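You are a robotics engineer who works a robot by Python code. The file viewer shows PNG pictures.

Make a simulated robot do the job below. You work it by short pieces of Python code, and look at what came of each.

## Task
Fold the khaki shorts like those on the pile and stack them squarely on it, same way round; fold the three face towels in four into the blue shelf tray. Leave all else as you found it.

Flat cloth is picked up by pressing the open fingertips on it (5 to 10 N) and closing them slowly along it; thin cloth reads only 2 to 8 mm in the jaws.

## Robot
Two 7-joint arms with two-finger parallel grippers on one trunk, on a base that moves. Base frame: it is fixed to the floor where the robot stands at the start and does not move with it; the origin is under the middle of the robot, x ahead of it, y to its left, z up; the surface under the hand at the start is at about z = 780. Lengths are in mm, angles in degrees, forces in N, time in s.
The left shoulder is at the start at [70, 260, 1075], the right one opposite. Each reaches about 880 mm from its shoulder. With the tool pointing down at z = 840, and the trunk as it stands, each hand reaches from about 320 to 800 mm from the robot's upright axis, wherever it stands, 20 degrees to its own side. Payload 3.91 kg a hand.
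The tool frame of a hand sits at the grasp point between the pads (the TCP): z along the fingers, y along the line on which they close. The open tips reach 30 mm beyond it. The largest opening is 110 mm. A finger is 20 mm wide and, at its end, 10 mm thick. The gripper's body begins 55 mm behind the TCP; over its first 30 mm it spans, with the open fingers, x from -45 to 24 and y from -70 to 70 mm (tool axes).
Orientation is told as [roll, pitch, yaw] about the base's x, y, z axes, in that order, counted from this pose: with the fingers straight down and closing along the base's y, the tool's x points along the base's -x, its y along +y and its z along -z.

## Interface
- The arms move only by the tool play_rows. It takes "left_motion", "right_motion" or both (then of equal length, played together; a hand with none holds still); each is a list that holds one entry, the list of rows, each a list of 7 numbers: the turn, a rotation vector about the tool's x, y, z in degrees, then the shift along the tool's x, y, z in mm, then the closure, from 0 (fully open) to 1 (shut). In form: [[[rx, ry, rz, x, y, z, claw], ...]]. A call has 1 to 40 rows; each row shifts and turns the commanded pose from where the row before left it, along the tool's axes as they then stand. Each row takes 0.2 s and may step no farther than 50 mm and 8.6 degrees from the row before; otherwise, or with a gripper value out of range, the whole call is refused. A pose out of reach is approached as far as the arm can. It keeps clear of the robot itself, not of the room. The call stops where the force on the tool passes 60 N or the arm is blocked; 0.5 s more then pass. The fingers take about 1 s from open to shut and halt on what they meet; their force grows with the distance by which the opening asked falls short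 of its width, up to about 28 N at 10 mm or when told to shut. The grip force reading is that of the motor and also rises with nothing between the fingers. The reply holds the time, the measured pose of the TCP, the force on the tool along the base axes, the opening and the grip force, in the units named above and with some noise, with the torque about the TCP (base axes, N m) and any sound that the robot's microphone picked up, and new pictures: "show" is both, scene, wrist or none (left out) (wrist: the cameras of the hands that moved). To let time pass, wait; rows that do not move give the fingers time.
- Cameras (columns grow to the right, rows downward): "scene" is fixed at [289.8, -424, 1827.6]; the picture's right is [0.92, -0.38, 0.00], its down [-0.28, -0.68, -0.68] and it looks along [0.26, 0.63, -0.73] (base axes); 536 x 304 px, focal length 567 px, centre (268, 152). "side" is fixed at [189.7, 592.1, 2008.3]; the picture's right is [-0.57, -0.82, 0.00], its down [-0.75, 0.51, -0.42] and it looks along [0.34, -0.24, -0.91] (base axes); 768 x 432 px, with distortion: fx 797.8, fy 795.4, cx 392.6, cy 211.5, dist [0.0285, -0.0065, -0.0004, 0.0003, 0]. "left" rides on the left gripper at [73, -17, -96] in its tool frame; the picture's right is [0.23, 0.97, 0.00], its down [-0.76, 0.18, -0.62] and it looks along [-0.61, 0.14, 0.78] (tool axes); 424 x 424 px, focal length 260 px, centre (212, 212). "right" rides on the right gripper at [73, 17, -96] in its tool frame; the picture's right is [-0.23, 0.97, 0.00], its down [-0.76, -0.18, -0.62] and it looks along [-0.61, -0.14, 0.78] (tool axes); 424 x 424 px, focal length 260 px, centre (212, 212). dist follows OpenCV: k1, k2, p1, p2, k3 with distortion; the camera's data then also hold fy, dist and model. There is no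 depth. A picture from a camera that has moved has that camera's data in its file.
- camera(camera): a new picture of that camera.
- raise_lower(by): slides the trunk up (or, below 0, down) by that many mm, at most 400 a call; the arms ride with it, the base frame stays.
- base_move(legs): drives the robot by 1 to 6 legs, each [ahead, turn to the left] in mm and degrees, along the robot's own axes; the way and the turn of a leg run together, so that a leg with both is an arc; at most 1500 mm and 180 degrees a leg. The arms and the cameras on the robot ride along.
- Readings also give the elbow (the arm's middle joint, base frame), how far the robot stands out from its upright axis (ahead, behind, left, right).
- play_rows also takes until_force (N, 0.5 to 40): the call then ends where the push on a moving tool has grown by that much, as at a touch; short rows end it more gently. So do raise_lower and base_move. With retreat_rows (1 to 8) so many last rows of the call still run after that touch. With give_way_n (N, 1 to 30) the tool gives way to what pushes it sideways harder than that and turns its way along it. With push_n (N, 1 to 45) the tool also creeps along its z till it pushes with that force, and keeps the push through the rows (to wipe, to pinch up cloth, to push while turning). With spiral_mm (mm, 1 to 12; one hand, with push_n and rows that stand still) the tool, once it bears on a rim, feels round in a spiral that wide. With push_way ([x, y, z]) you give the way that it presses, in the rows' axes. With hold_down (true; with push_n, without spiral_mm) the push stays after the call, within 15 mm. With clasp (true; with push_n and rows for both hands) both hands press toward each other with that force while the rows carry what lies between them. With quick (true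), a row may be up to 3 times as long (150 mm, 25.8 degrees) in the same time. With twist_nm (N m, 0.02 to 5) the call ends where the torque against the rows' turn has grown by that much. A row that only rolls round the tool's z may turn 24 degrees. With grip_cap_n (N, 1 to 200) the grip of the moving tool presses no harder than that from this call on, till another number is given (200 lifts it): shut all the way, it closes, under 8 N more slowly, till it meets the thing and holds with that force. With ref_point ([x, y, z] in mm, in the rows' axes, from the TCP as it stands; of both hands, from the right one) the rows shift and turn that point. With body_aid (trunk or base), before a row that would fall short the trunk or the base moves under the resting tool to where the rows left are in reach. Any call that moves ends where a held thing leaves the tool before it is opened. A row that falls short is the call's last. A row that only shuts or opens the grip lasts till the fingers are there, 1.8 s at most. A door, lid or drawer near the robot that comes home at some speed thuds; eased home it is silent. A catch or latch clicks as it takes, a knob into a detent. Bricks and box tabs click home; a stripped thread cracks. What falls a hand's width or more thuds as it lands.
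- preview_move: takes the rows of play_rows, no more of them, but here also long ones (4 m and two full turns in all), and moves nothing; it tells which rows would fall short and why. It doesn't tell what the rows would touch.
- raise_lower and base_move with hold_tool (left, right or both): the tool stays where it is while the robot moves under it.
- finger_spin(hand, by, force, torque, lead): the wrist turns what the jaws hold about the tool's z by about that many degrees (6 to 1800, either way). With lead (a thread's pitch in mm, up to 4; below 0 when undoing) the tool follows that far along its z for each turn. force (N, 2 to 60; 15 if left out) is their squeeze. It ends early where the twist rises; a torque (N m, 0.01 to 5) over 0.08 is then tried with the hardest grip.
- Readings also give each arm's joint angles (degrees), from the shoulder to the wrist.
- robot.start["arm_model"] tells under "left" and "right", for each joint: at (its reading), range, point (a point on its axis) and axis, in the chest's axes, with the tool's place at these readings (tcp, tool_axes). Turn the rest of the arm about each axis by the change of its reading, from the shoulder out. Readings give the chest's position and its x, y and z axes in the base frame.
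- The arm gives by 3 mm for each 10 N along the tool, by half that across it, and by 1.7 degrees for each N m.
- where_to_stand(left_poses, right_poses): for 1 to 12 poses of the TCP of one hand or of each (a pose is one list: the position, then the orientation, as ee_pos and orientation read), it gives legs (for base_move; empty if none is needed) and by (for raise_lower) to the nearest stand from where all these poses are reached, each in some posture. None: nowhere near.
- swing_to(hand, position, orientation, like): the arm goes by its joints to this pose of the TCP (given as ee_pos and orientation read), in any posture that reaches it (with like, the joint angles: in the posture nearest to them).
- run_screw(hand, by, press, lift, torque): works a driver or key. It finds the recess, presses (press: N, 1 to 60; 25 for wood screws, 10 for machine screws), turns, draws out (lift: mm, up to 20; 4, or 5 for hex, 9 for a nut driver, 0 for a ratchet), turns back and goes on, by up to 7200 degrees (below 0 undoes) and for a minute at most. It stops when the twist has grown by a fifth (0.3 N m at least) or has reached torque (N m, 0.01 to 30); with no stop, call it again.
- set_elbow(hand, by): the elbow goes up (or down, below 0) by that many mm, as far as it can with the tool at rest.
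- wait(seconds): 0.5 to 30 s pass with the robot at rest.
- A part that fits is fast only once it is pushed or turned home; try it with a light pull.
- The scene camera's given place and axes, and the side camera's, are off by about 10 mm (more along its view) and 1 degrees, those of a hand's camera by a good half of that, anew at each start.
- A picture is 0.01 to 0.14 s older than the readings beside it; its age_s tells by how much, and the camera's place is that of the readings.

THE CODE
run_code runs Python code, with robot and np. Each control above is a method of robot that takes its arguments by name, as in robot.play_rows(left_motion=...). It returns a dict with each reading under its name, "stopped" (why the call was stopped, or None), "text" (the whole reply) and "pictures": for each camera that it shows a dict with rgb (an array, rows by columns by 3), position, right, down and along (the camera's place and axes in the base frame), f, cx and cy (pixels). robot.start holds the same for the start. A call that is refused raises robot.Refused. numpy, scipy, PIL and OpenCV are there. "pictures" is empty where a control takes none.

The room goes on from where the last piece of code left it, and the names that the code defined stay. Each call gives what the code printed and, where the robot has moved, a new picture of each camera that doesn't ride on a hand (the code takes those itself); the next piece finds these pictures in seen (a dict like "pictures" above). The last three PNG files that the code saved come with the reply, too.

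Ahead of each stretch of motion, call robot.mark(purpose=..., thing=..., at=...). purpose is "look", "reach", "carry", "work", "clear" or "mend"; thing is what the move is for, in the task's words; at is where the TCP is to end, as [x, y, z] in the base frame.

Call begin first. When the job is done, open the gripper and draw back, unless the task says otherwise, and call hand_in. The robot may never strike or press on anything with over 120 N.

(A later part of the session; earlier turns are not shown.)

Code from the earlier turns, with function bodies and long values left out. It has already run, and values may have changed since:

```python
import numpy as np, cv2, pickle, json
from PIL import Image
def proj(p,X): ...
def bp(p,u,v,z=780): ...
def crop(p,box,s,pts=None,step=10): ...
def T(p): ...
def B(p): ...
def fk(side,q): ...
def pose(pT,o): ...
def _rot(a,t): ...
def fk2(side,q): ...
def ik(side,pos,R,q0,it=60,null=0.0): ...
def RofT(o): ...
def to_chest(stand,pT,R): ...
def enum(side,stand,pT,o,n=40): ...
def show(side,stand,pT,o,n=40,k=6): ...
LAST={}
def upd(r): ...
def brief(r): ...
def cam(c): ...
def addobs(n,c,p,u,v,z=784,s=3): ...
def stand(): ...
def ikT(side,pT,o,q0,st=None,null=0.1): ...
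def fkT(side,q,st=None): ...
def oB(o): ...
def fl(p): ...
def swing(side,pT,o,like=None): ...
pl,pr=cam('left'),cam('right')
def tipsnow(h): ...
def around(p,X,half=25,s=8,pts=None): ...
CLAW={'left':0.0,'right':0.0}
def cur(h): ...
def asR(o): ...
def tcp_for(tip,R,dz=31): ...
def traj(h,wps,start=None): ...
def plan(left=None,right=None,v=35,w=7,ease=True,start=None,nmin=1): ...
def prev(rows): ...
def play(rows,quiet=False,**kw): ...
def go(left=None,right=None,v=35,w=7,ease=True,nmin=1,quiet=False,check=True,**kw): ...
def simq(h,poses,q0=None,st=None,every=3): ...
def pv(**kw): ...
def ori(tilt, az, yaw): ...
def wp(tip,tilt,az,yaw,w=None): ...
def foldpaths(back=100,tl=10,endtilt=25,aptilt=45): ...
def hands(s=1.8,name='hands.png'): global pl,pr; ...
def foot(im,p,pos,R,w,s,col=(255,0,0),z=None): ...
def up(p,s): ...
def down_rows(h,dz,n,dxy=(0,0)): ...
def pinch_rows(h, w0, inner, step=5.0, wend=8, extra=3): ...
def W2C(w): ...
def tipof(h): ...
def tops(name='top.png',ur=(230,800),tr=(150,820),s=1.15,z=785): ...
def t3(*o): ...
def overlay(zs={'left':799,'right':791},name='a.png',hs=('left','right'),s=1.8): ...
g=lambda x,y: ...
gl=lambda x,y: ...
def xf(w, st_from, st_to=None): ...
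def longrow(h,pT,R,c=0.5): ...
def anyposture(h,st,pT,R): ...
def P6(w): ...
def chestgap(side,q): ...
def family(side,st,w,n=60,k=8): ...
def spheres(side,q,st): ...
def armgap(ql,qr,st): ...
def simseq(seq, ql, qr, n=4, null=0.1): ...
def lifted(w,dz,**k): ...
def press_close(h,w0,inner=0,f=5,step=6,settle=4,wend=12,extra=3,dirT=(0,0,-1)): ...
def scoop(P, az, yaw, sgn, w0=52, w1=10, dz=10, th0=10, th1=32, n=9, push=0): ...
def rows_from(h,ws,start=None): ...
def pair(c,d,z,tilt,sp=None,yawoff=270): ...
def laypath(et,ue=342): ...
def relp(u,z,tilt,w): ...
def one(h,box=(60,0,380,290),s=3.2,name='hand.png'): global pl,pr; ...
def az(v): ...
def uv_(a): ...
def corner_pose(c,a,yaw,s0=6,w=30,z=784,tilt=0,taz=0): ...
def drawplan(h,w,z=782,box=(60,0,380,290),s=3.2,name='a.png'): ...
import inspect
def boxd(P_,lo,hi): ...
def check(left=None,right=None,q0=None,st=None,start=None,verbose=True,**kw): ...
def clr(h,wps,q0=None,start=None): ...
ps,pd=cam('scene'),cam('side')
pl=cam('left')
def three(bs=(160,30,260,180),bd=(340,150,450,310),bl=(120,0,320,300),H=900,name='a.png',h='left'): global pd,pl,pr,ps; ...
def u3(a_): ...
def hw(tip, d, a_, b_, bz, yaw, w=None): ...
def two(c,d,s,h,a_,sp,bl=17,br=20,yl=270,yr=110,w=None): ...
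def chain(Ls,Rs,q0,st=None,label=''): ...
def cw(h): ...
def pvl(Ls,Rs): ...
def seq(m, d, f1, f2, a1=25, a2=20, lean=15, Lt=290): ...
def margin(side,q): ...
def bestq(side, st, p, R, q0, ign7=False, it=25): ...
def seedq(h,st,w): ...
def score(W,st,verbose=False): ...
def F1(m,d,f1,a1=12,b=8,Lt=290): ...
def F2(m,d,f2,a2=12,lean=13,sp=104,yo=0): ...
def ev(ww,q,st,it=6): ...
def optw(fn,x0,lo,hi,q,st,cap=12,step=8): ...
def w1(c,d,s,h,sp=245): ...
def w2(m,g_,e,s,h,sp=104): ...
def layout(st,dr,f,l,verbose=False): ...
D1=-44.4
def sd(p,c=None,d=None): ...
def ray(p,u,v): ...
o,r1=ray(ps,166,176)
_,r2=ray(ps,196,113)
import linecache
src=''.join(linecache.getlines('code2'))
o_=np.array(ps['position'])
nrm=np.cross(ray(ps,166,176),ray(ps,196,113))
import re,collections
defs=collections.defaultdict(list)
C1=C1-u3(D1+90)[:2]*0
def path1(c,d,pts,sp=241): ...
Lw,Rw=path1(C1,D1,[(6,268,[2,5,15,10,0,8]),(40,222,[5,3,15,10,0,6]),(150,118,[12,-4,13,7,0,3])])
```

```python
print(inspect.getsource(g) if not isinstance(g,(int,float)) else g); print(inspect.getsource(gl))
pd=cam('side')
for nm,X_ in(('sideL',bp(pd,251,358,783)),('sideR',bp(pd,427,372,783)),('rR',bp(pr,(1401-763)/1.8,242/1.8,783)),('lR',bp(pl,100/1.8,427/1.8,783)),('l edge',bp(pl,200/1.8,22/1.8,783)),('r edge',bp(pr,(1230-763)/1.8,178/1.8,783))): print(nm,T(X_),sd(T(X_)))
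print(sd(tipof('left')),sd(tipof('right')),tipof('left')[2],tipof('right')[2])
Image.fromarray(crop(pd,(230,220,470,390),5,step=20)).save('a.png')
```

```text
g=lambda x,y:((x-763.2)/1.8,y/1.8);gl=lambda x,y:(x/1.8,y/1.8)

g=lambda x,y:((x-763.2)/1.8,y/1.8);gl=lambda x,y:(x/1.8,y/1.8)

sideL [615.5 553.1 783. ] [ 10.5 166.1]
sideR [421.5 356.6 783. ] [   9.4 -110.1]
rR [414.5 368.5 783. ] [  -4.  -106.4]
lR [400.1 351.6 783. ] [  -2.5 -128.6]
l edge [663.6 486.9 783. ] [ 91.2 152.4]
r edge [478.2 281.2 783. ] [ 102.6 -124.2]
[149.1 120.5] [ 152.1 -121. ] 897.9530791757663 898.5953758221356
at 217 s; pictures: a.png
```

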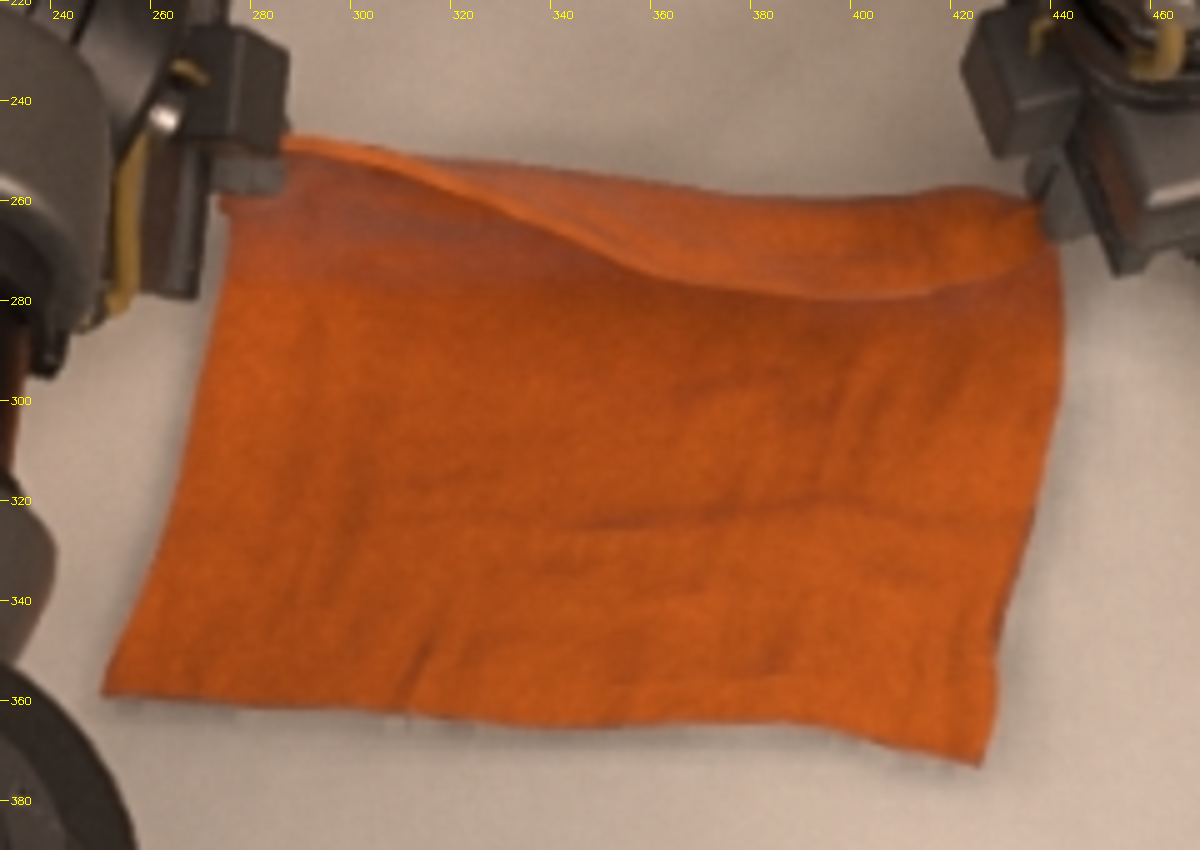

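```python
X_=t3((pd,426.5,372.5),(pr,*g(1401,242)),(pl,*gl(100,427)));print(sd(X_))
def path1n(c,d,pts,sp=241):
    W=[w1(np.array(c[:2])+u3(d+90)[:2]*n_,d,s,h,sp)(x) for s,n_,h,x in pts];return [w[0] for w in W],[w[1] for w in W]
Lw,Rw=path1n(C1,D1,[(108,5,104,[14,2,14,6,0,3]),(64,12,64,[18,8,15,5,0,4]),(37,16,17,[24,13,15,4,0,4])])
qq=check(left=Lw,right=Rw);print(pv(left=Lw,right=Rw))
robot.mark(purpose='work',thing='orange face towel: first fold, edge on edge',at=fl(B(Lw[-1][0])))
go(left=Lw,right=Rw,v=18,w=6)
hands()
```

```text
[418.2 359.9 794.3] [array([0.6, 0.9]), array([-0.6,  1.3]), array([ 1., -0.])]
[   4.7 -110. ]
n 8 err 0.0 armgap 161.0 @ 7 shelf L/R [  7. 136.] table [3. 8.] 
 qL [  96.   33. -116.   97.  -41.   14.    9.] qR [ 106.  -17. -114.  120.  -71.   -2.  164.]
every row is in reach
t=220.2 stop=None
 left: T[611.  528.  824.2] o[  24.6  -13.7 -140.5] F[-0.3  0.5  0.1] w=3.1 g=28.2 q=[ 101.   31. -124.   98.  -34.   15.   13.] el=[ 417.  783. 1171.]
 right: T[439.  345.5 827.7] o[-13.2   1.4  69.7] F[0.3 0.  0. ] w=2.6 g=27.8 q=[ 106.  -16. -113.  121.  -72.   -2.  165.] el=[ 529.  234. 1209.]
 base T[ 95.7 282.2] h=10.6 chest z=1124.0
 EXTRA: left joints allow a turn about the tool's z of: [190.0, -170.0] | right joints allow a turn about the tool's z of: [0.0, -280.0]
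at 220 s; pictures: scene, side, hands.png
```

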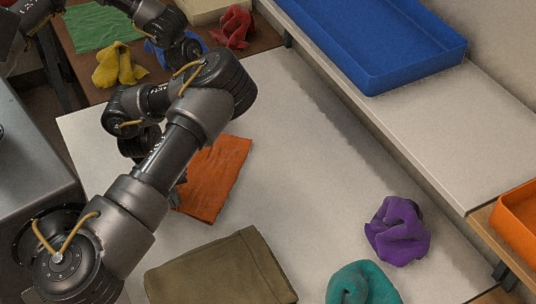

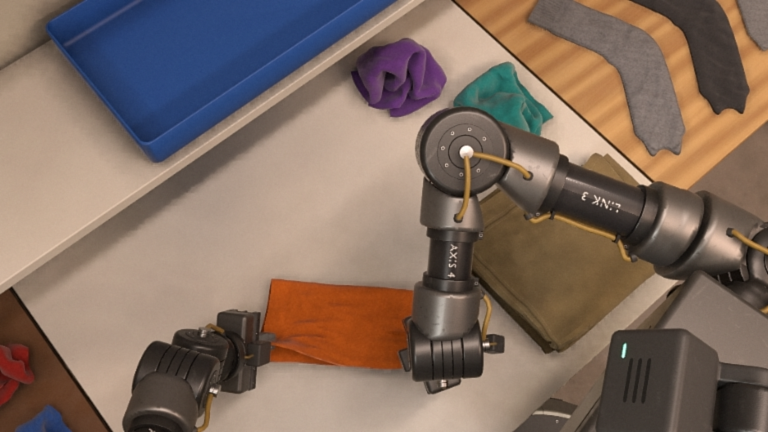

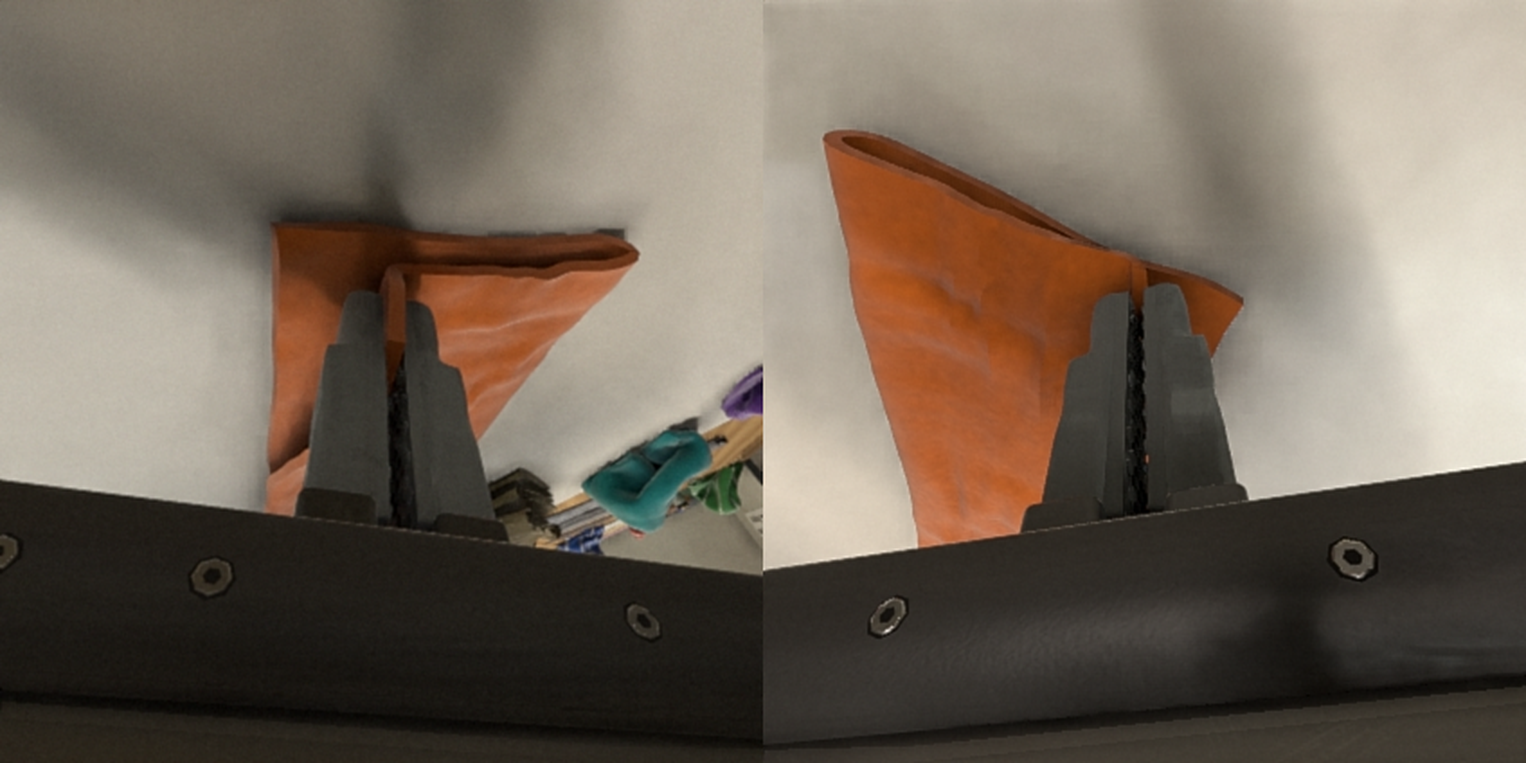

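```python
for nm,p,uv,z in(('L low corner',pl,gl(273,227),784),('L bend',pl,gl(393,266),797),('L top of corner',pl,gl(396,345),825),('L fold',pl,gl(637,254),788),('R low corner',pr,g(1243,300),784),('R bend',pr,g(1138,257),795),('R fold',pr,g(825,138),788)): print(nm,sd(T(bp(p,*uv,z))))
print(sd(tipof('left')),sd(tipof('right')),tipof('left')[2],tipof('right')[2])
```

```text
L low corner [  4.6 163.6]
L bend [ 34.1 159.5]
L top of corner [ 22.9 162.5]
L fold [147.4 146. ]
R low corner [   7.7 -111.7]
R bend [  41.7 -121.2]
R fold [ 141.3 -125.6]
[ 36.9 137. ] [  36.4 -103.5] 796.8156062099423 797.5280633317233
at 220 s; pictures: none, as the robot has not moved
```

```python
def P1(s,n_,h,c=None,d=None):
    c=C1 if c is None else c;d=D1 if d is None else d
    return np.array([c[0],c[1],780.+h])+u3(d)*s+u3(d+90)*n_
E2=D1+90;G2=D1+180
def hL(p,a_,b_,yo=0,w=None): return hw(p,E2,a_,b_,G2+180,G2+180+yo,w)
def hR(p,a_,b_,yo=0,w=None): return hw(p,E2,a_,b_,G2,G2+yo,w)
def f1L(p,a_,b_=15,yo=0,w=None): return hw(p,D1,a_,b_,D1-90,D1+270+yo,w)
def f1R(p,a_,b_=4,yo=4,w=None): return hw(p,D1,a_,b_,D1+90,D1+110+yo,w)
Lw=[f1L(P1(36,137,14),24,w=3),f1L(P1(26,137,13),24,w=24),f1L(P1(8,138,15),24,w=28),f1L(P1(-2,132,45),20,12,10,w=32),hL(P1(15,30,80),4,8,-45,36),hL(P1(26,-100,62),5,5,-4,36)]
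Rw=[f1R(P1(35,-100,14),13,w=3),f1R(P1(26,-100,13),13,w=24),f1R(P1(12,-101,15),12,w=28),f1R(P1(10,-104,45),8,4,10,w=32),hR(P1(85,-112,75),3,14,-25,36),hR(P1(124,-112,62),5,15,0,36)]
qq=check(left=Lw,right=Rw);print(pv(left=Lw,right=Rw))
```

```text
n 18 err 0.0 armgap 35.0 @ 16 shelf L/R [127. 100.] table [-1.  4.] 
 qL [ 110.   -6. -107.  127.  -67.   -2.  162.] qR [ 103.   24. -108.  125.  -57.    4.   65.]
every row is in reach
at 220 s; pictures: scene, side
```

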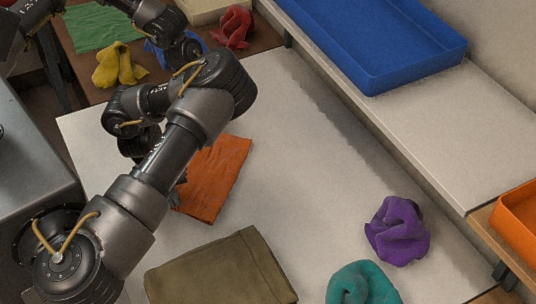

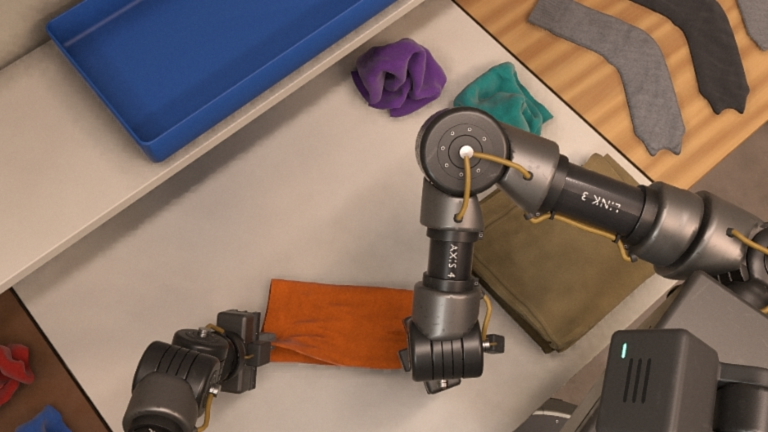

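```python
def cat(*segs):
    # segs: (left waypoints, right waypoints, plan options); one flowing list of rows
    keep=dict(CLAW);start={};out={}
    try:
        for L_,R_,kw in segs:
            rows,poses=plan(L_,R_,start=start,**kw)
            for h in rows: out.setdefault(h,[]).extend(rows[h]);start[h]=(poses[h][0][-1],poses[h][1][-1]);CLAW[h]=rows[h][-1][6]
    finally: CLAW.update(keep)
    return out
La=[f1L(P1(36,137,15),22,w=8),f1L(P1(27,137,15),18,w=24),f1L(P1(8,138,15),12,w=28)]
Ra=[f1R(P1(35,-100,14),13,w=8),f1R(P1(27,-100,13),12,w=24),f1R(P1(12,-101,14),10,w=28)]
Lb=[f1L(P1(-2,132,45),12,12,10,w=32),hL(P1(15,30,80),4,8,-45,36),hL(P1(26,-100,62),5,5,-4,36)]
Rb=[f1R(P1(10,-104,45),8,4,10,w=32),hR(P1(85,-112,75),3,14,-25,36),hR(P1(124,-112,62),5,15,0,36)]
r1=cat((La,Ra,dict(v=8,ease=False,nmin=6)),(Lb,Rb,dict(v=35)))
prev(r1)
robot.mark(purpose='clear',thing='orange face towel corners',at=fl(B(La[-1][0])))
play({h:r1[h][:6] for h in r1},quiet=True)
robot.mark(purpose='reach',thing='short end of the half-folded orange face towel',at=fl(B(Lb[-1][0])))
play({h:r1[h][6:] for h in r1})
hands()
```

```text
22 rows; every row is in reach
t=225.7 stop=None
 left: T[436.2 351.  872.4] o[  5.5  -4.6 -48.8] F[-0.5  0.7 -0.1] w=35.8 g=0.1 q=[ 112.   -7. -110.  128.  -63.   -2.  163.] el=[ 476.  539. 1254.]
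 right: T[505.7 266.8 872.4] o[ -5.2 -15.  137.1] F[-0.4 -0.6  0.1] w=34.1 g=0.3 q=[ 103.   24. -108.  126.  -57.    4.   66.] el=[ 582.  -19. 1197.]
 base T[ 95.7 282.2] h=10.6 chest z=1125.3
 EXTRA: left joints allow a turn about the tool's z of: [330.0, -10.0] | right joints allow a turn about the tool's z of: [100.0, -240.0]
at 226 s; pictures: scene, side, hands.png
```

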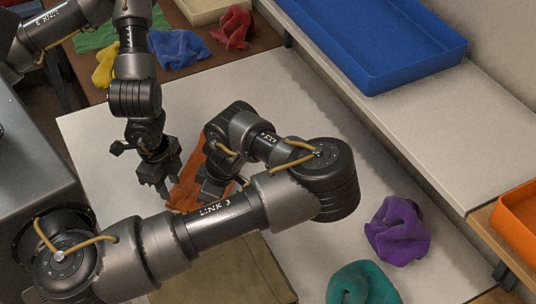

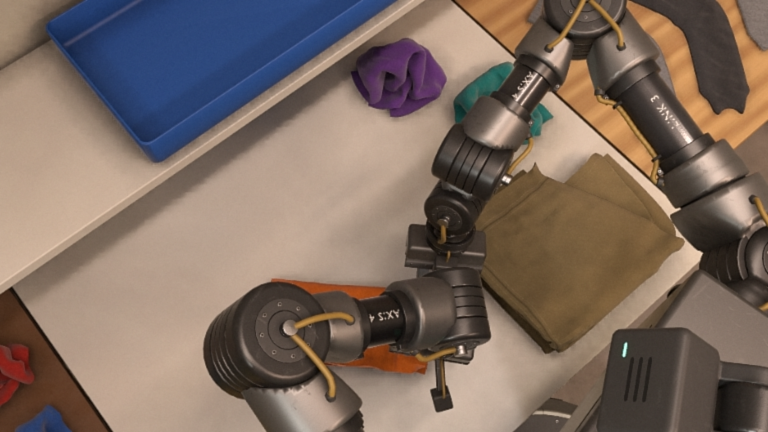

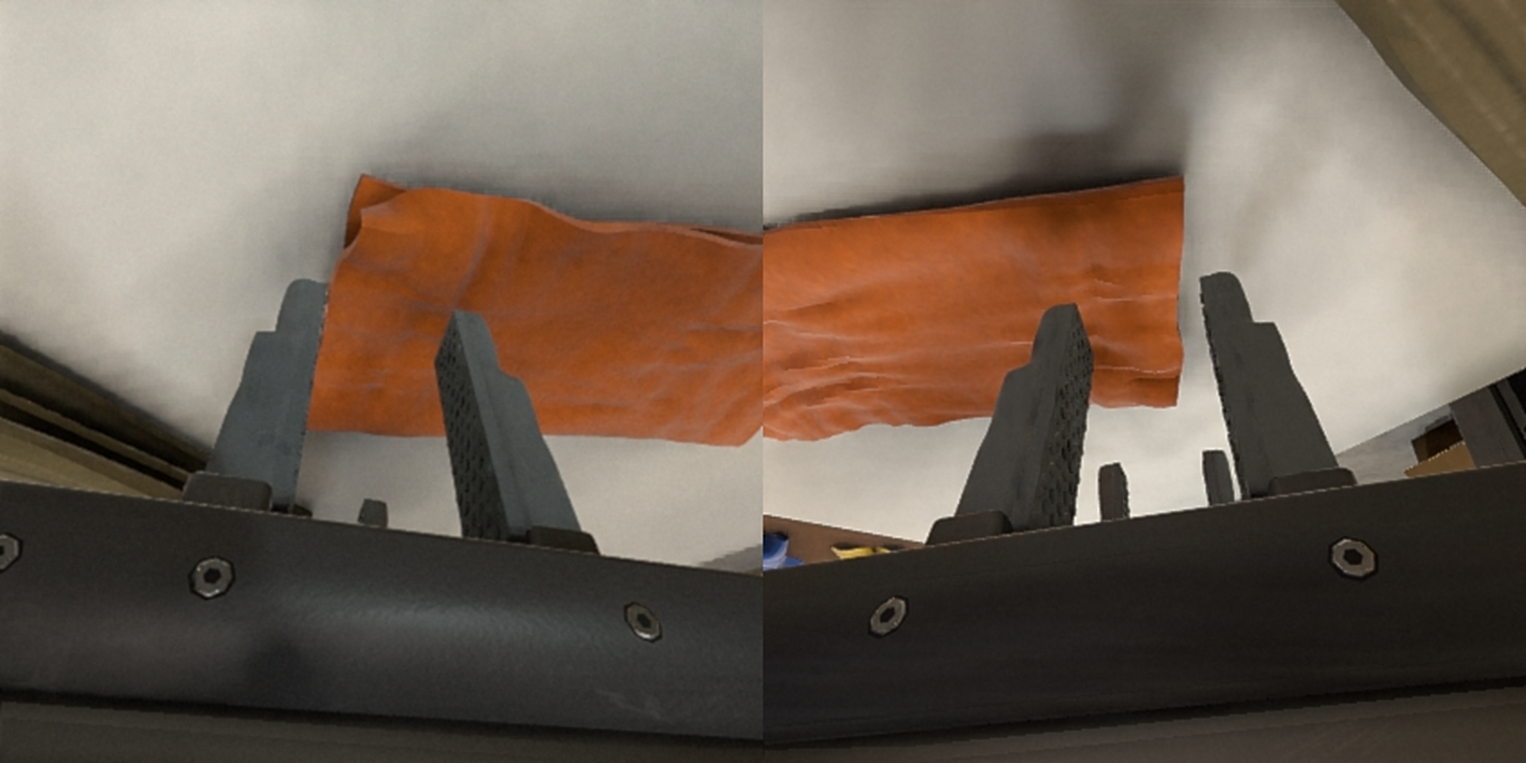

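```python
def orthoS(p,z=786,sr=(-30,180),nr=(-170,200),k=2.2,c=None,d=None):
    # picture: up = +s, left = +n
    c=C1 if c is None else c;d=D1 if d is None else d
    S_,N_=np.meshgrid(np.arange(sr[1],sr[0],-1/k),np.arange(nr[1],nr[0],-1/k),indexing='ij')
    X_=np.array([c[0],c[1],z])+S_[...,None]*u3(d)+N_[...,None]*u3(d+90)
    uv,zz=proj(p,B(X_.reshape(-1,3)).reshape(X_.shape));uv[zz<=0]=-100
    im=np.ascontiguousarray(cv2.remap(p['rgb'],(uv[...,0]-.5).astype(np.float32),(uv[...,1]-.5).astype(np.float32),cv2.INTER_CUBIC));ov=im.copy()
    for s in range(int(np.ceil(sr[0]/20))*20,sr[1],20):
        r_=int((sr[1]-s)*k);cv2.line(ov,(0,r_),(im.shape[1],r_),(255,255,255),1);cv2.putText(im,str(s),(2,r_-2),0,0.38,(0,0,0),1)
    for n_ in range(int(np.ceil(nr[0]/20))*20,nr[1],20):
        c_=int((nr[1]-n_)*k);cv2.line(ov,(c_,0),(c_,im.shape[0]),(255,255,255),1);cv2.putText(im,str(n_),(c_+2,12),0,0.38,(0,0,0),1)
    return cv2.addWeighted(im,0.8,ov,0.2,0)
ps,pd=cam('scene'),cam('side')
Image.fromarray(np.vstack([np.hstack([orthoS(pl),orthoS(pr)]),np.hstack([orthoS(ps),orthoS(pd)])])).save('a.png')
for nm,p,uv,z in(('low corner',pl,gl(363,175),784),('top corner',pl,gl(362,210),794),('end',pl,gl(335,270),786),('fold corner',pr,g(1184,180),787),('end',pr,g(1178,300),787),('open c',pr,g(1176,405),790)): print(nm,sd(T(bp(p,*uv,z))))
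```

```text
low corner [   4.4 -107.6]
top corner [  13.  -107.4]
end [  43.4 -114.3]
fold corner [ 132.7 -128.7]
end [  74.8 -118.3]
open c [  -8.1 -105.3]
at 226 s; pictures: a.png
```

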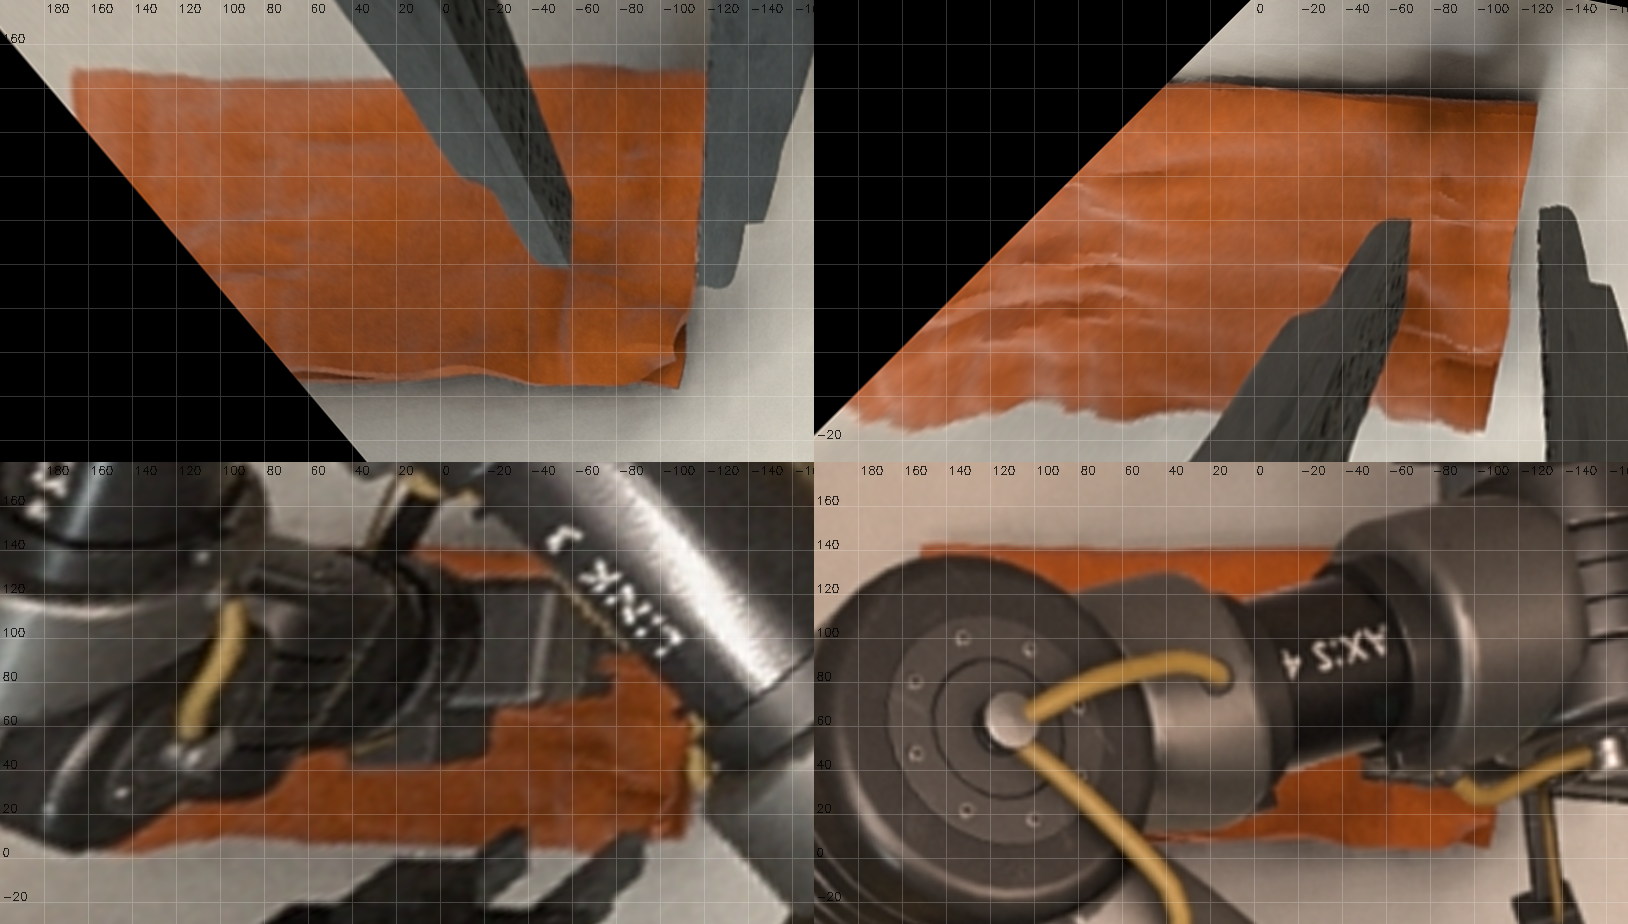

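```python
def edge_scoop(hf,P,sgn,b_,yo,w0=42,w1=14,dz=4,n=6,thmax=12):
    out=[]
    for w in np.linspace(w0,w1,n):
        th=min(thmax,np.degrees(np.arcsin(dz/(w+6))));R=hf(P,th,b_,yo)[1]
        out.append((np.array(P,float)-R@[0,sgn*w/2,30],R,w))
    return out
SL=edge_scoop(hL,P1(27,-75,10),+1,5,-6);SR=edge_scoop(hR,P1(119,-89,12),-1,15,-6)
qq=check(left=[SL[0]],right=[SR[0]])
robot.mark(purpose='reach',thing='short end of the half-folded orange face towel',at=fl(B(SL[0][0])))
go(left=[SL[0]],right=[SR[0]],v=22)
hands()
```

```text
n 5 err 0.0 armgap 32.0 @ 4 shelf L/R [191.  92.] table [2. 5.] 
 qL [ 103.   -7. -114.  124.  -64.   -9.  157.] qR [  95.   22. -109.  122.  -57.   -2.   68.]
t=227.4 stop=None
 left: T[439.  355.5 818.2] o[  5.4  -4.5 -50.8] F[-0.8  0.7  0.2] w=42.6 g=0.0 q=[ 105.   -9. -116.  125.  -61.   -9.  158.] el=[ 489.  535. 1208.]
 right: T[502.  274.9 820.7] o[ -3.8 -15.1 130.6] F[-0.3 -1.   5.8] w=41.1 g=0.0 q=[  97.   21. -111.  123.  -55.   -3.   69.] el=[ 589.   -2. 1158.]
 base T[ 95.7 282.2] h=10.6 chest z=1123.6
 EXTRA: left joints allow a turn about the tool's z of: [330.0, -10.0] | right joints allow a turn about the tool's z of: [100.0, -240.0]
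at 227 s; pictures: scene, side, hands.png
```

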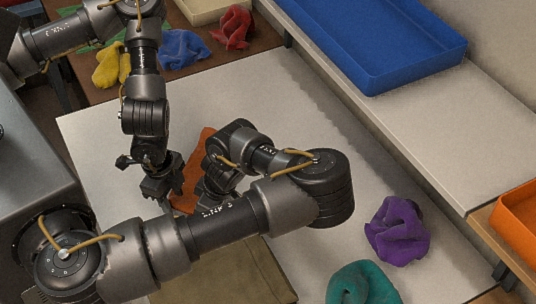

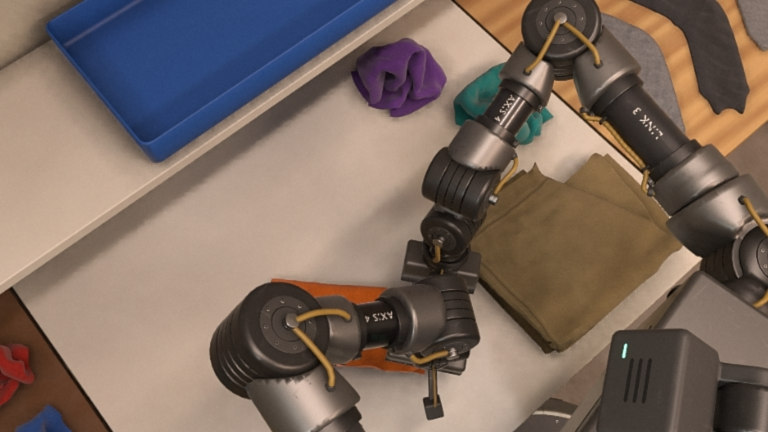

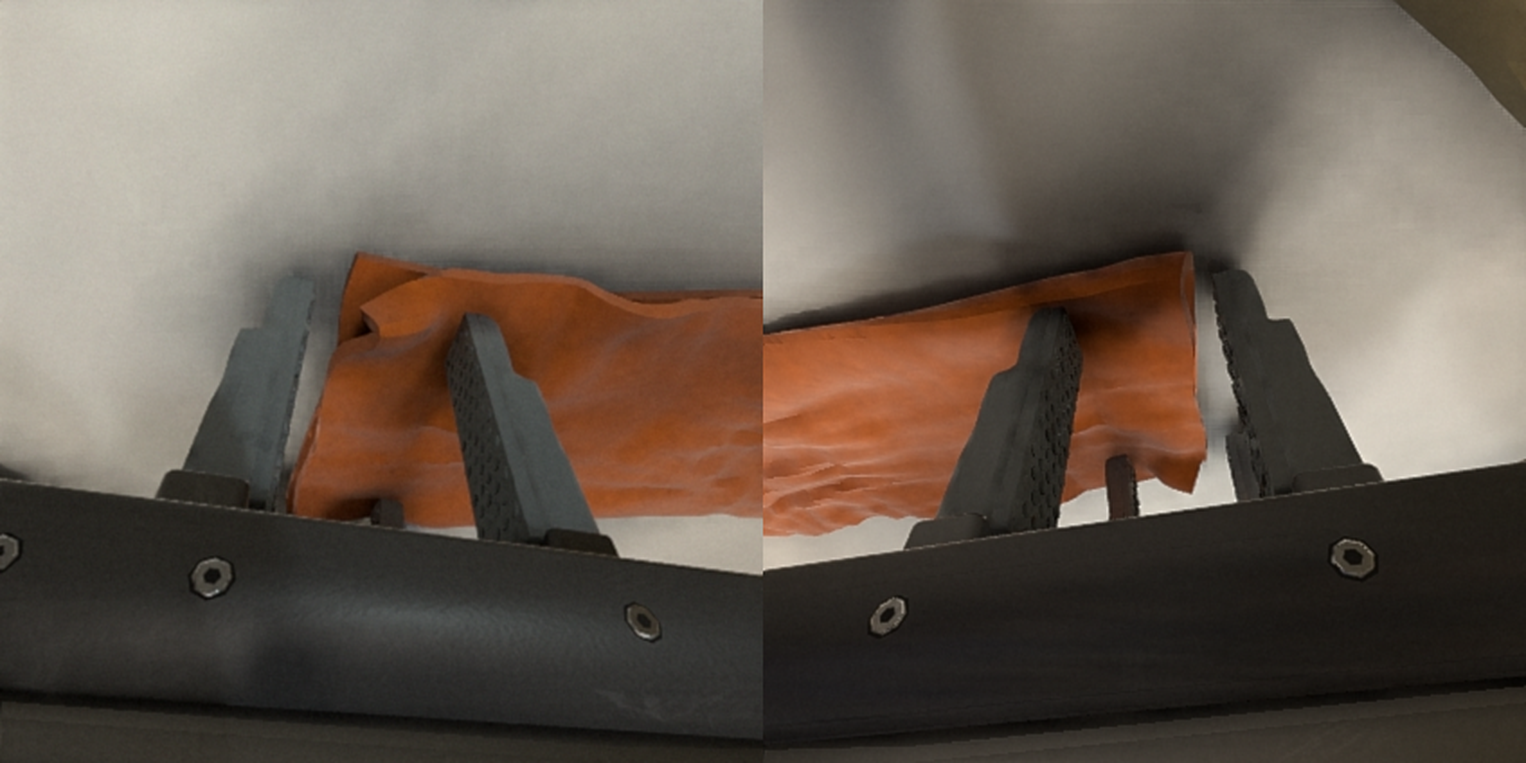

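```python
def tipz(h):
    p,R=cur(h);w=LAST[h+'_width'];out={}
    for sg in(1,-1): out[sg]=round(min((p+R@[sx*10,sg*(w/2+t_),30])[2] for sx in(-1,1) for t_ in(0,8))-780,1)
    return out
r=play({'left':[[0,0,0,0,0,0,CLAW['left']]]*4,'right':[[0,0,0,0,0,0,CLAW['right']]]*4},push_n=4.5)
print([k for k in r if 'torque' in k]);print(tipz('left'),tipz('right'))
for h in('left','right'):
    tq=[np.array(r[k]) for k in r if 'torque' in k and k.startswith(h)][0];print(h,tq,cur(h)[1].T@T(tq))
```

```text
t=228.4 stop=None
 left: T[439.3 355.9 815. ] o[  5.5  -4.5 -50.8] F[-0.9  0.6  2.2] w=42.6 g=0.0 q=[ 105.   -9. -117.  124.  -61.   -9.  158.] el=[ 490.  535. 1205.]
 right: T[501.8 274.5 821. ] o[ -3.8 -15.1 130.6] F[-0.2 -0.8  4.5] w=41.0 g=0.3 q=[  97.   21. -111.  123.  -55.   -3.   69.] el=[ 589.   -2. 1158.]
 base T[ 95.7 282.2] h=10.6 chest z=1123.6
 EXTRA: left joints allow a turn about the tool's z of: [330.0, -10.0] | right joints allow a turn about the tool's z of: [100.0, -240.0]
['left_torque', 'right_torque']
{1: np.float64(6.5), -1: np.float64(1.6)} {1: np.float64(7.7), -1: np.float64(10.8)}
left [-0.  -0.1 -0. ] [-0.1 -0.1  0. ]
right [ 0.2 -0.1 -0. ] [ 0.2 -0.  -0. ]
at 228 s; pictures: scene, side
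```

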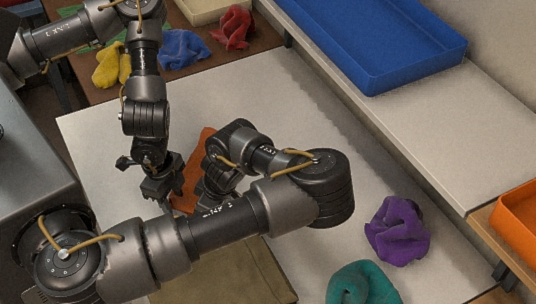

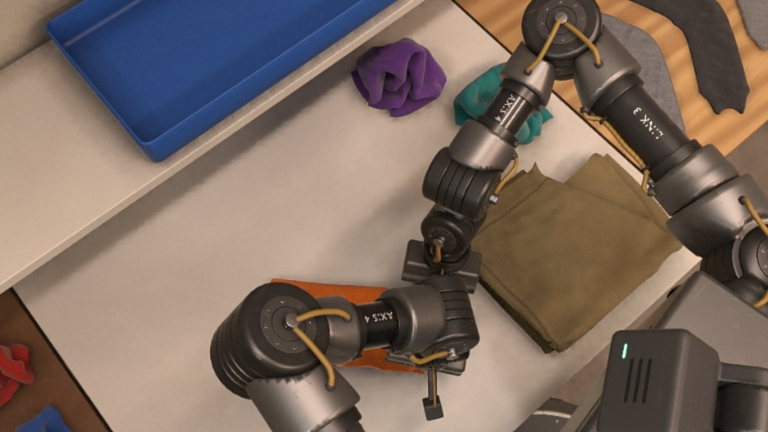

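```python
def innerP(h,sgn,w=None):
    p,R=cur(h);return p+R@[0,sgn*(w or LAST[h+'_width'])/2,30]
def edge_scoop(hf,P,sgn,b_,yo,w0=42,w1=14,dz=4,n=6,thmax=22):
    out=[]
    for w in np.linspace(w0,w1,n):
        th=min(thmax,np.degrees(np.arcsin(dz/(w+8))));R=hf(P,th,b_,yo)[1]
        out.append((np.array(P,float)-R@[0,sgn*w/2,30],R,w))
    return out
def scoop_rows(h,S,sgn,hold=3):
    rr=rows_from(h,[S[0]]+S)
    return rr+[[0,0,0,0,sgn*1.5,0,1.0]]+[[0,0,0,0,0,0,1.0]]*hold
SL=edge_scoop(hL,innerP('left',1,42)-[0,0,0.7],+1,5,-6,dz=5.5);SR=edge_scoop(hR,innerP('right',-1,42),-1,15,-6,dz=10.5)
qq=check(left=SL,right=SR)
rr={'left':scoop_rows('left',SL,1),'right':scoop_rows('right',SR,-1)}
print(np.round(rr['right'],1))
robot.mark(purpose='reach',thing='short end of the half-folded orange face towel',at=fl(B(SL[-1][0])))
r=play(rr,push_n=5)
print(tipz('left'),tipz('right'))
hands()
```

```text
n 6 err 0.0 armgap 31.0 @ 0 shelf L/R [192.  92.] table [-6. -3.] 
 qL [ 104.  -14. -117.  124.  -71.  -12.  164.] qR [  90.   28. -108.  130.  -52.  -23.   61.]
[[ 6.6 -1.  -1.9  1.3  3.3  2.6  0.6]
 [ 0.   0.   0.   0.   0.   0.   0.6]
 [ 1.5 -0.2 -0.4  0.2 -2.   0.5  0.7]
 [ 1.9 -0.2 -0.5  0.3 -1.8  0.5  0.7]
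 [ 2.6 -0.3 -0.7  0.3 -1.4  0.6  0.8]
 [ 3.4 -0.4 -0.9  0.4 -1.   0.6  0.8]
 [ 0.   0.   0.  -0.  -2.8 -0.   0.9]
 [ 0.   0.   0.   0.  -1.5  0.   1. ]
 [ 0.   0.   0.   0.   0.   0.   1. ]
 [ 0.   0.   0.   0.   0.   0.   1. ]
 [ 0.   0.   0.   0.   0.   0.   1. ]]
t=230.8 stop=None
 left: T[447.6 362.  814.4] o[ 14.7  -3.6 -51.5] F[-0.9 -0.4  5.2] w=8.5 g=24.7 q=[ 107.  -15. -119.  124.  -67.  -12.  164.] el=[ 483.  491. 1212.]
 right: T[508.5 279.  816.1] o[-20.8 -16.2 135.4] F[-0.7 -1.3  2.8] w=7.7 g=8.1 q=[  92.   28. -111.  130.  -49.  -22.   62.] el=[ 585.  -43. 1126.]
 base T[ 95.7 282.2] h=10.6 chest z=1123.6
 EXTRA: left joints allow a turn about the tool's z of: [330.0, -10.0] | right joints allow a turn about the tool's z of: [110.0, -230.0]
{1: np.float64(5.9), -1: np.float64(1.7)} {1: np.float64(2.3), -1: np.float64(7.7)}
at 231 s; pictures: scene, side, hands.png
```

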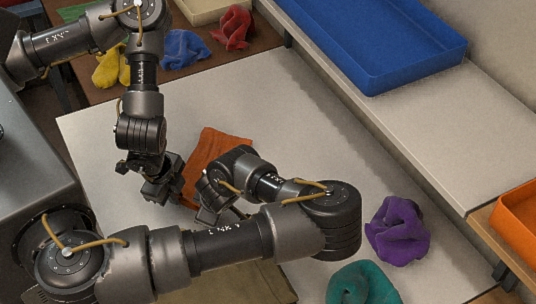

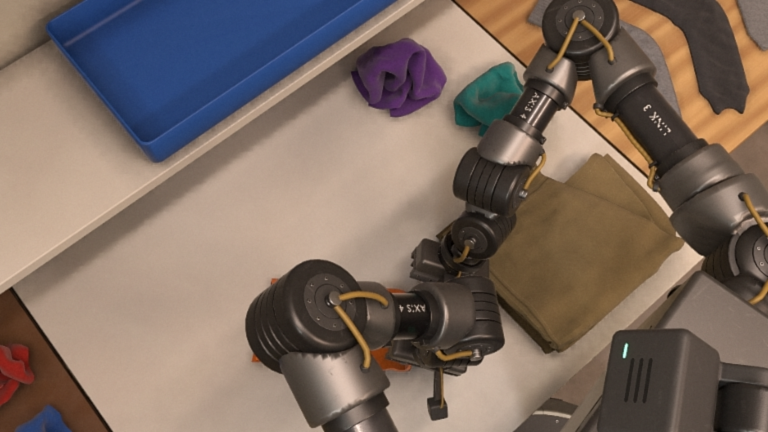

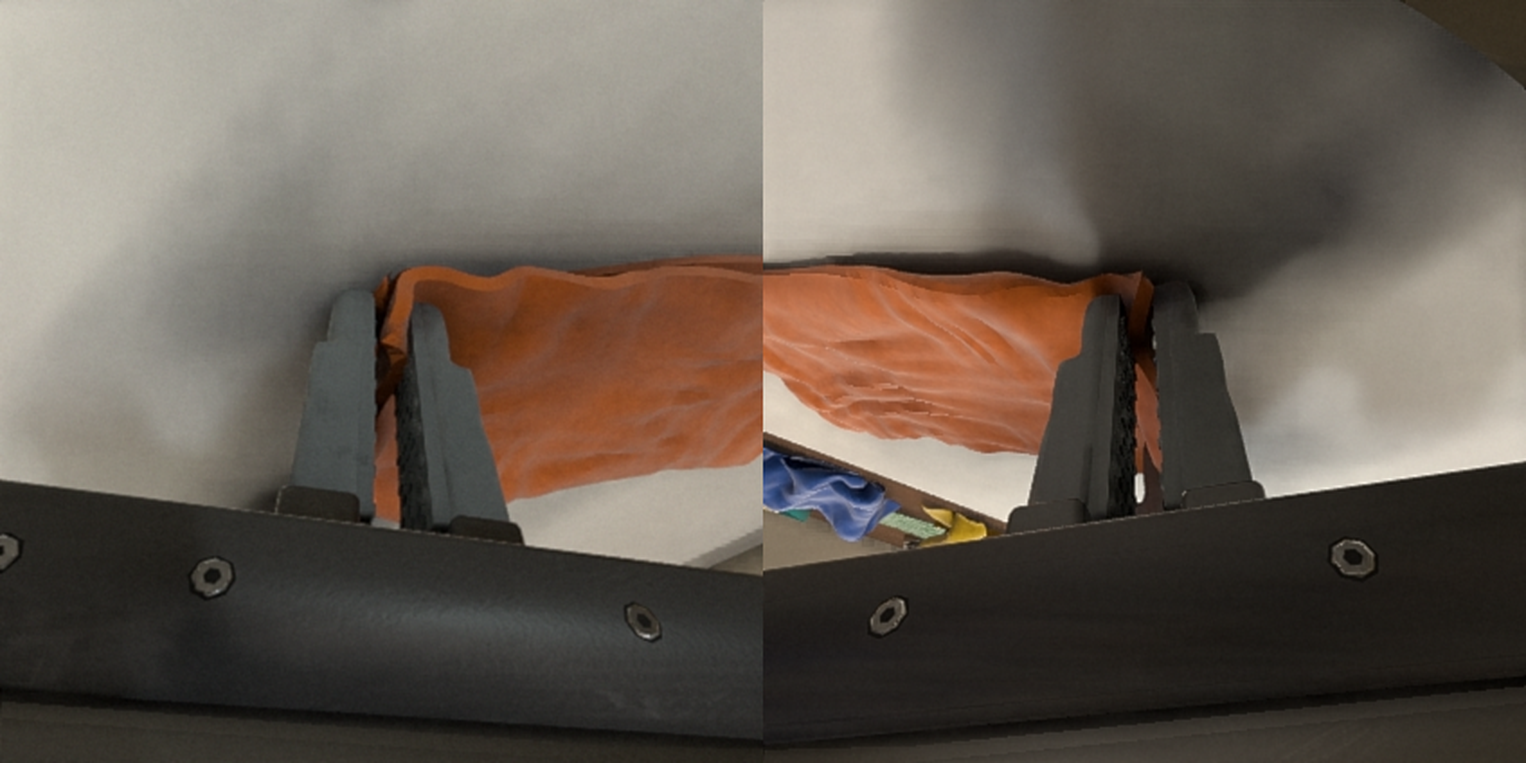

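```python
print(sd(tipof('left')),sd(tipof('right')))
Lw=[hL(P1(27,-52,48),10,6,-5),hL(P1(27,-12,86),5,9,-3),hL(P1(27,34,99),-2,11,0)]
Rw=[hR(P1(120,-66,48),15,15,-5),hR(P1(121,-26,86),9,15,-3),hR(P1(122,20,99),3,15,0)]
Lw2=[hL(P1(27,76,85),-9,11,0),hL(P1(27,113,52),-15,11,0),hL(P1(27,132,26),-18,11,0)]
Rw2=[hR(P1(123,62,85),-1,17,0),hR(P1(124,99,52),-5,19,0),hR(P1(124,118,28),-7,20,0)]
qq=check(left=Lw+Lw2,right=Rw+Rw2);print(pv(left=Lw+Lw2,right=Rw+Rw2))
robot.mark(purpose='work',thing='orange face towel: second fold',at=fl(B(Lw2[-1][0])))
go(left=Lw,right=Rw,v=20)
hands()
```

```text
[ 27.  -80.4] [117.8 -93.5]
n 12 err 0.0 armgap 34.0 @ 0 shelf L/R [85.  3.] table [-5. -4.] 
 qL [  98.   26. -113.   89.  -56.   23.  104.] qR [  95.  -19. -136.   34.  -56.   62.   33.]
every row is in reach
t=233.5 stop=None
 left: T[532.6 452.3 907.8] o[ -2.1 -10.9 -44.2] F[ 0.1 -0.4 -0.6] w=6.5 g=19.0 q=[ 113.   18. -113.  119.  -57.    5.  135.] el=[ 441.  705. 1255.]
 right: T[598.  364.3 907.6] o[ -3.  -14.9 136.4] F[-1.2  0.2  0.2] w=6.0 g=2.5 q=[ 106.    9. -108.   93.  -60.   22.   53.] el=[ 580.   78. 1218.]
 base T[ 95.7 282.2] h=10.6 chest z=1124.4
 EXTRA: left joints allow a turn about the tool's z of: [310.0, -30.0] | right joints allow a turn about the tool's z of: [120.0, -240.0]
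at 234 s; pictures: scene, side, hands.png
```

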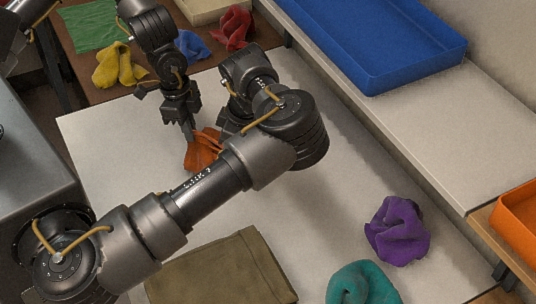

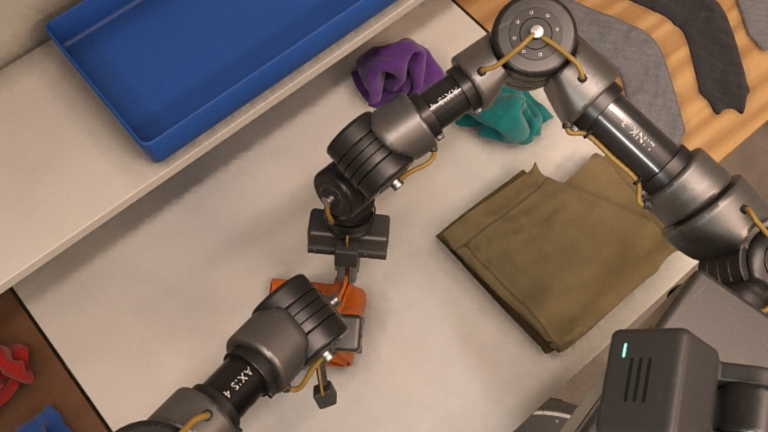

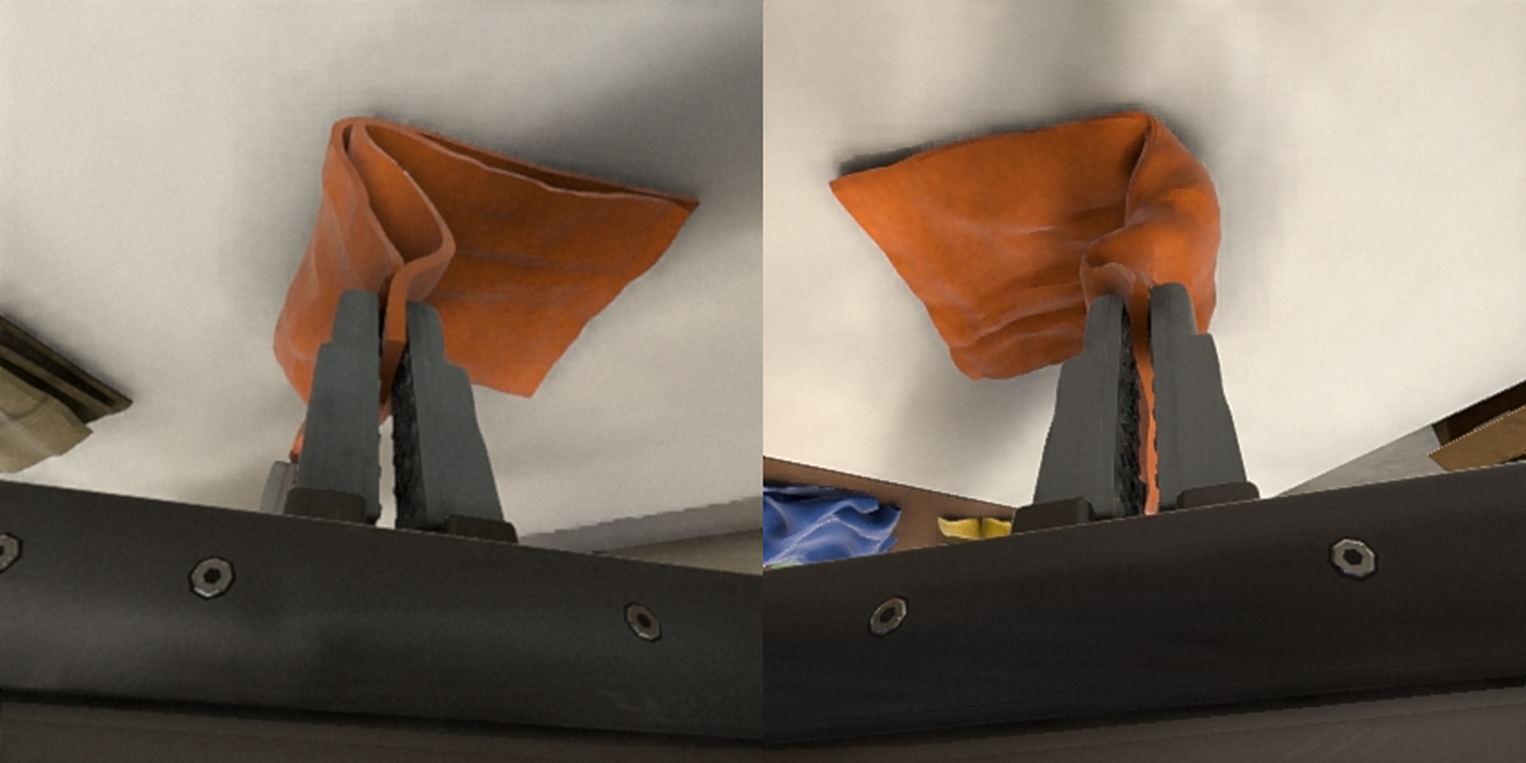

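```python
cL=sd(T(bp(pl,*gl(697,206),787)));cR=sd(T(bp(pr,*g(831,182),789)));print(cL,cR,sd(t3((pl,*gl(530,397)),(pr,*g(831,182)))))
Lw2=[hL(P1(27,76,85),-9,11,0),hL(P1(27,113,54),-15,11,0),hL(P1(27,131,28),-18,11,0)]
Rw2=[hR(P1(123,62,85),-1,17,0),hR(P1(124,99,54),-4,18,0),hR(P1(124,118,30),-5,19,0)]
qq=check(left=Lw2,right=Rw2)
go(left=Lw2,right=Rw2,v=18)
hands()
```

```text
[698.5 450.8 790. ] [array([-0.6, -0.5]), array([-1.1,  0.5])]
[  4.7 162.9] [141.1 150.8] [141.4 151.1]
n 7 err 0.0 armgap 46.0 @ 0 shelf L/R [85.  4.] table [17. 24.] 
 qL [  98.   26. -114.   90.  -55.   23.  104.] qR [  96.  -16. -130.   39.  -58.   54.   32.]
t=236.1 stop=None
 left: T[605.  527.7 837.1] o[-18.  -10.5 -40.8] F[ 0.7 -0.7  0. ] w=6.4 g=18.8 q=[ 101.   25. -119.   92.  -50.   24.  107.] el=[ 438.  751. 1179.]
 right: T[671.8 434.8 839.6] o[  5.3 -19.  133.9] F[-1.6  0.8  0.9] w=6.0 g=3.0 q=[  96.  -16. -130.   41.  -58.   54.   33.] el=[ 542.  229. 1145.]
 base T[ 95.7 282.2] h=10.6 chest z=1124.4
 EXTRA: left joints allow a turn about the tool's z of: [290.0, -70.0] | right joints allow a turn about the tool's z of: [150.0, -230.0]
at 236 s; pictures: scene, side, hands.png
```

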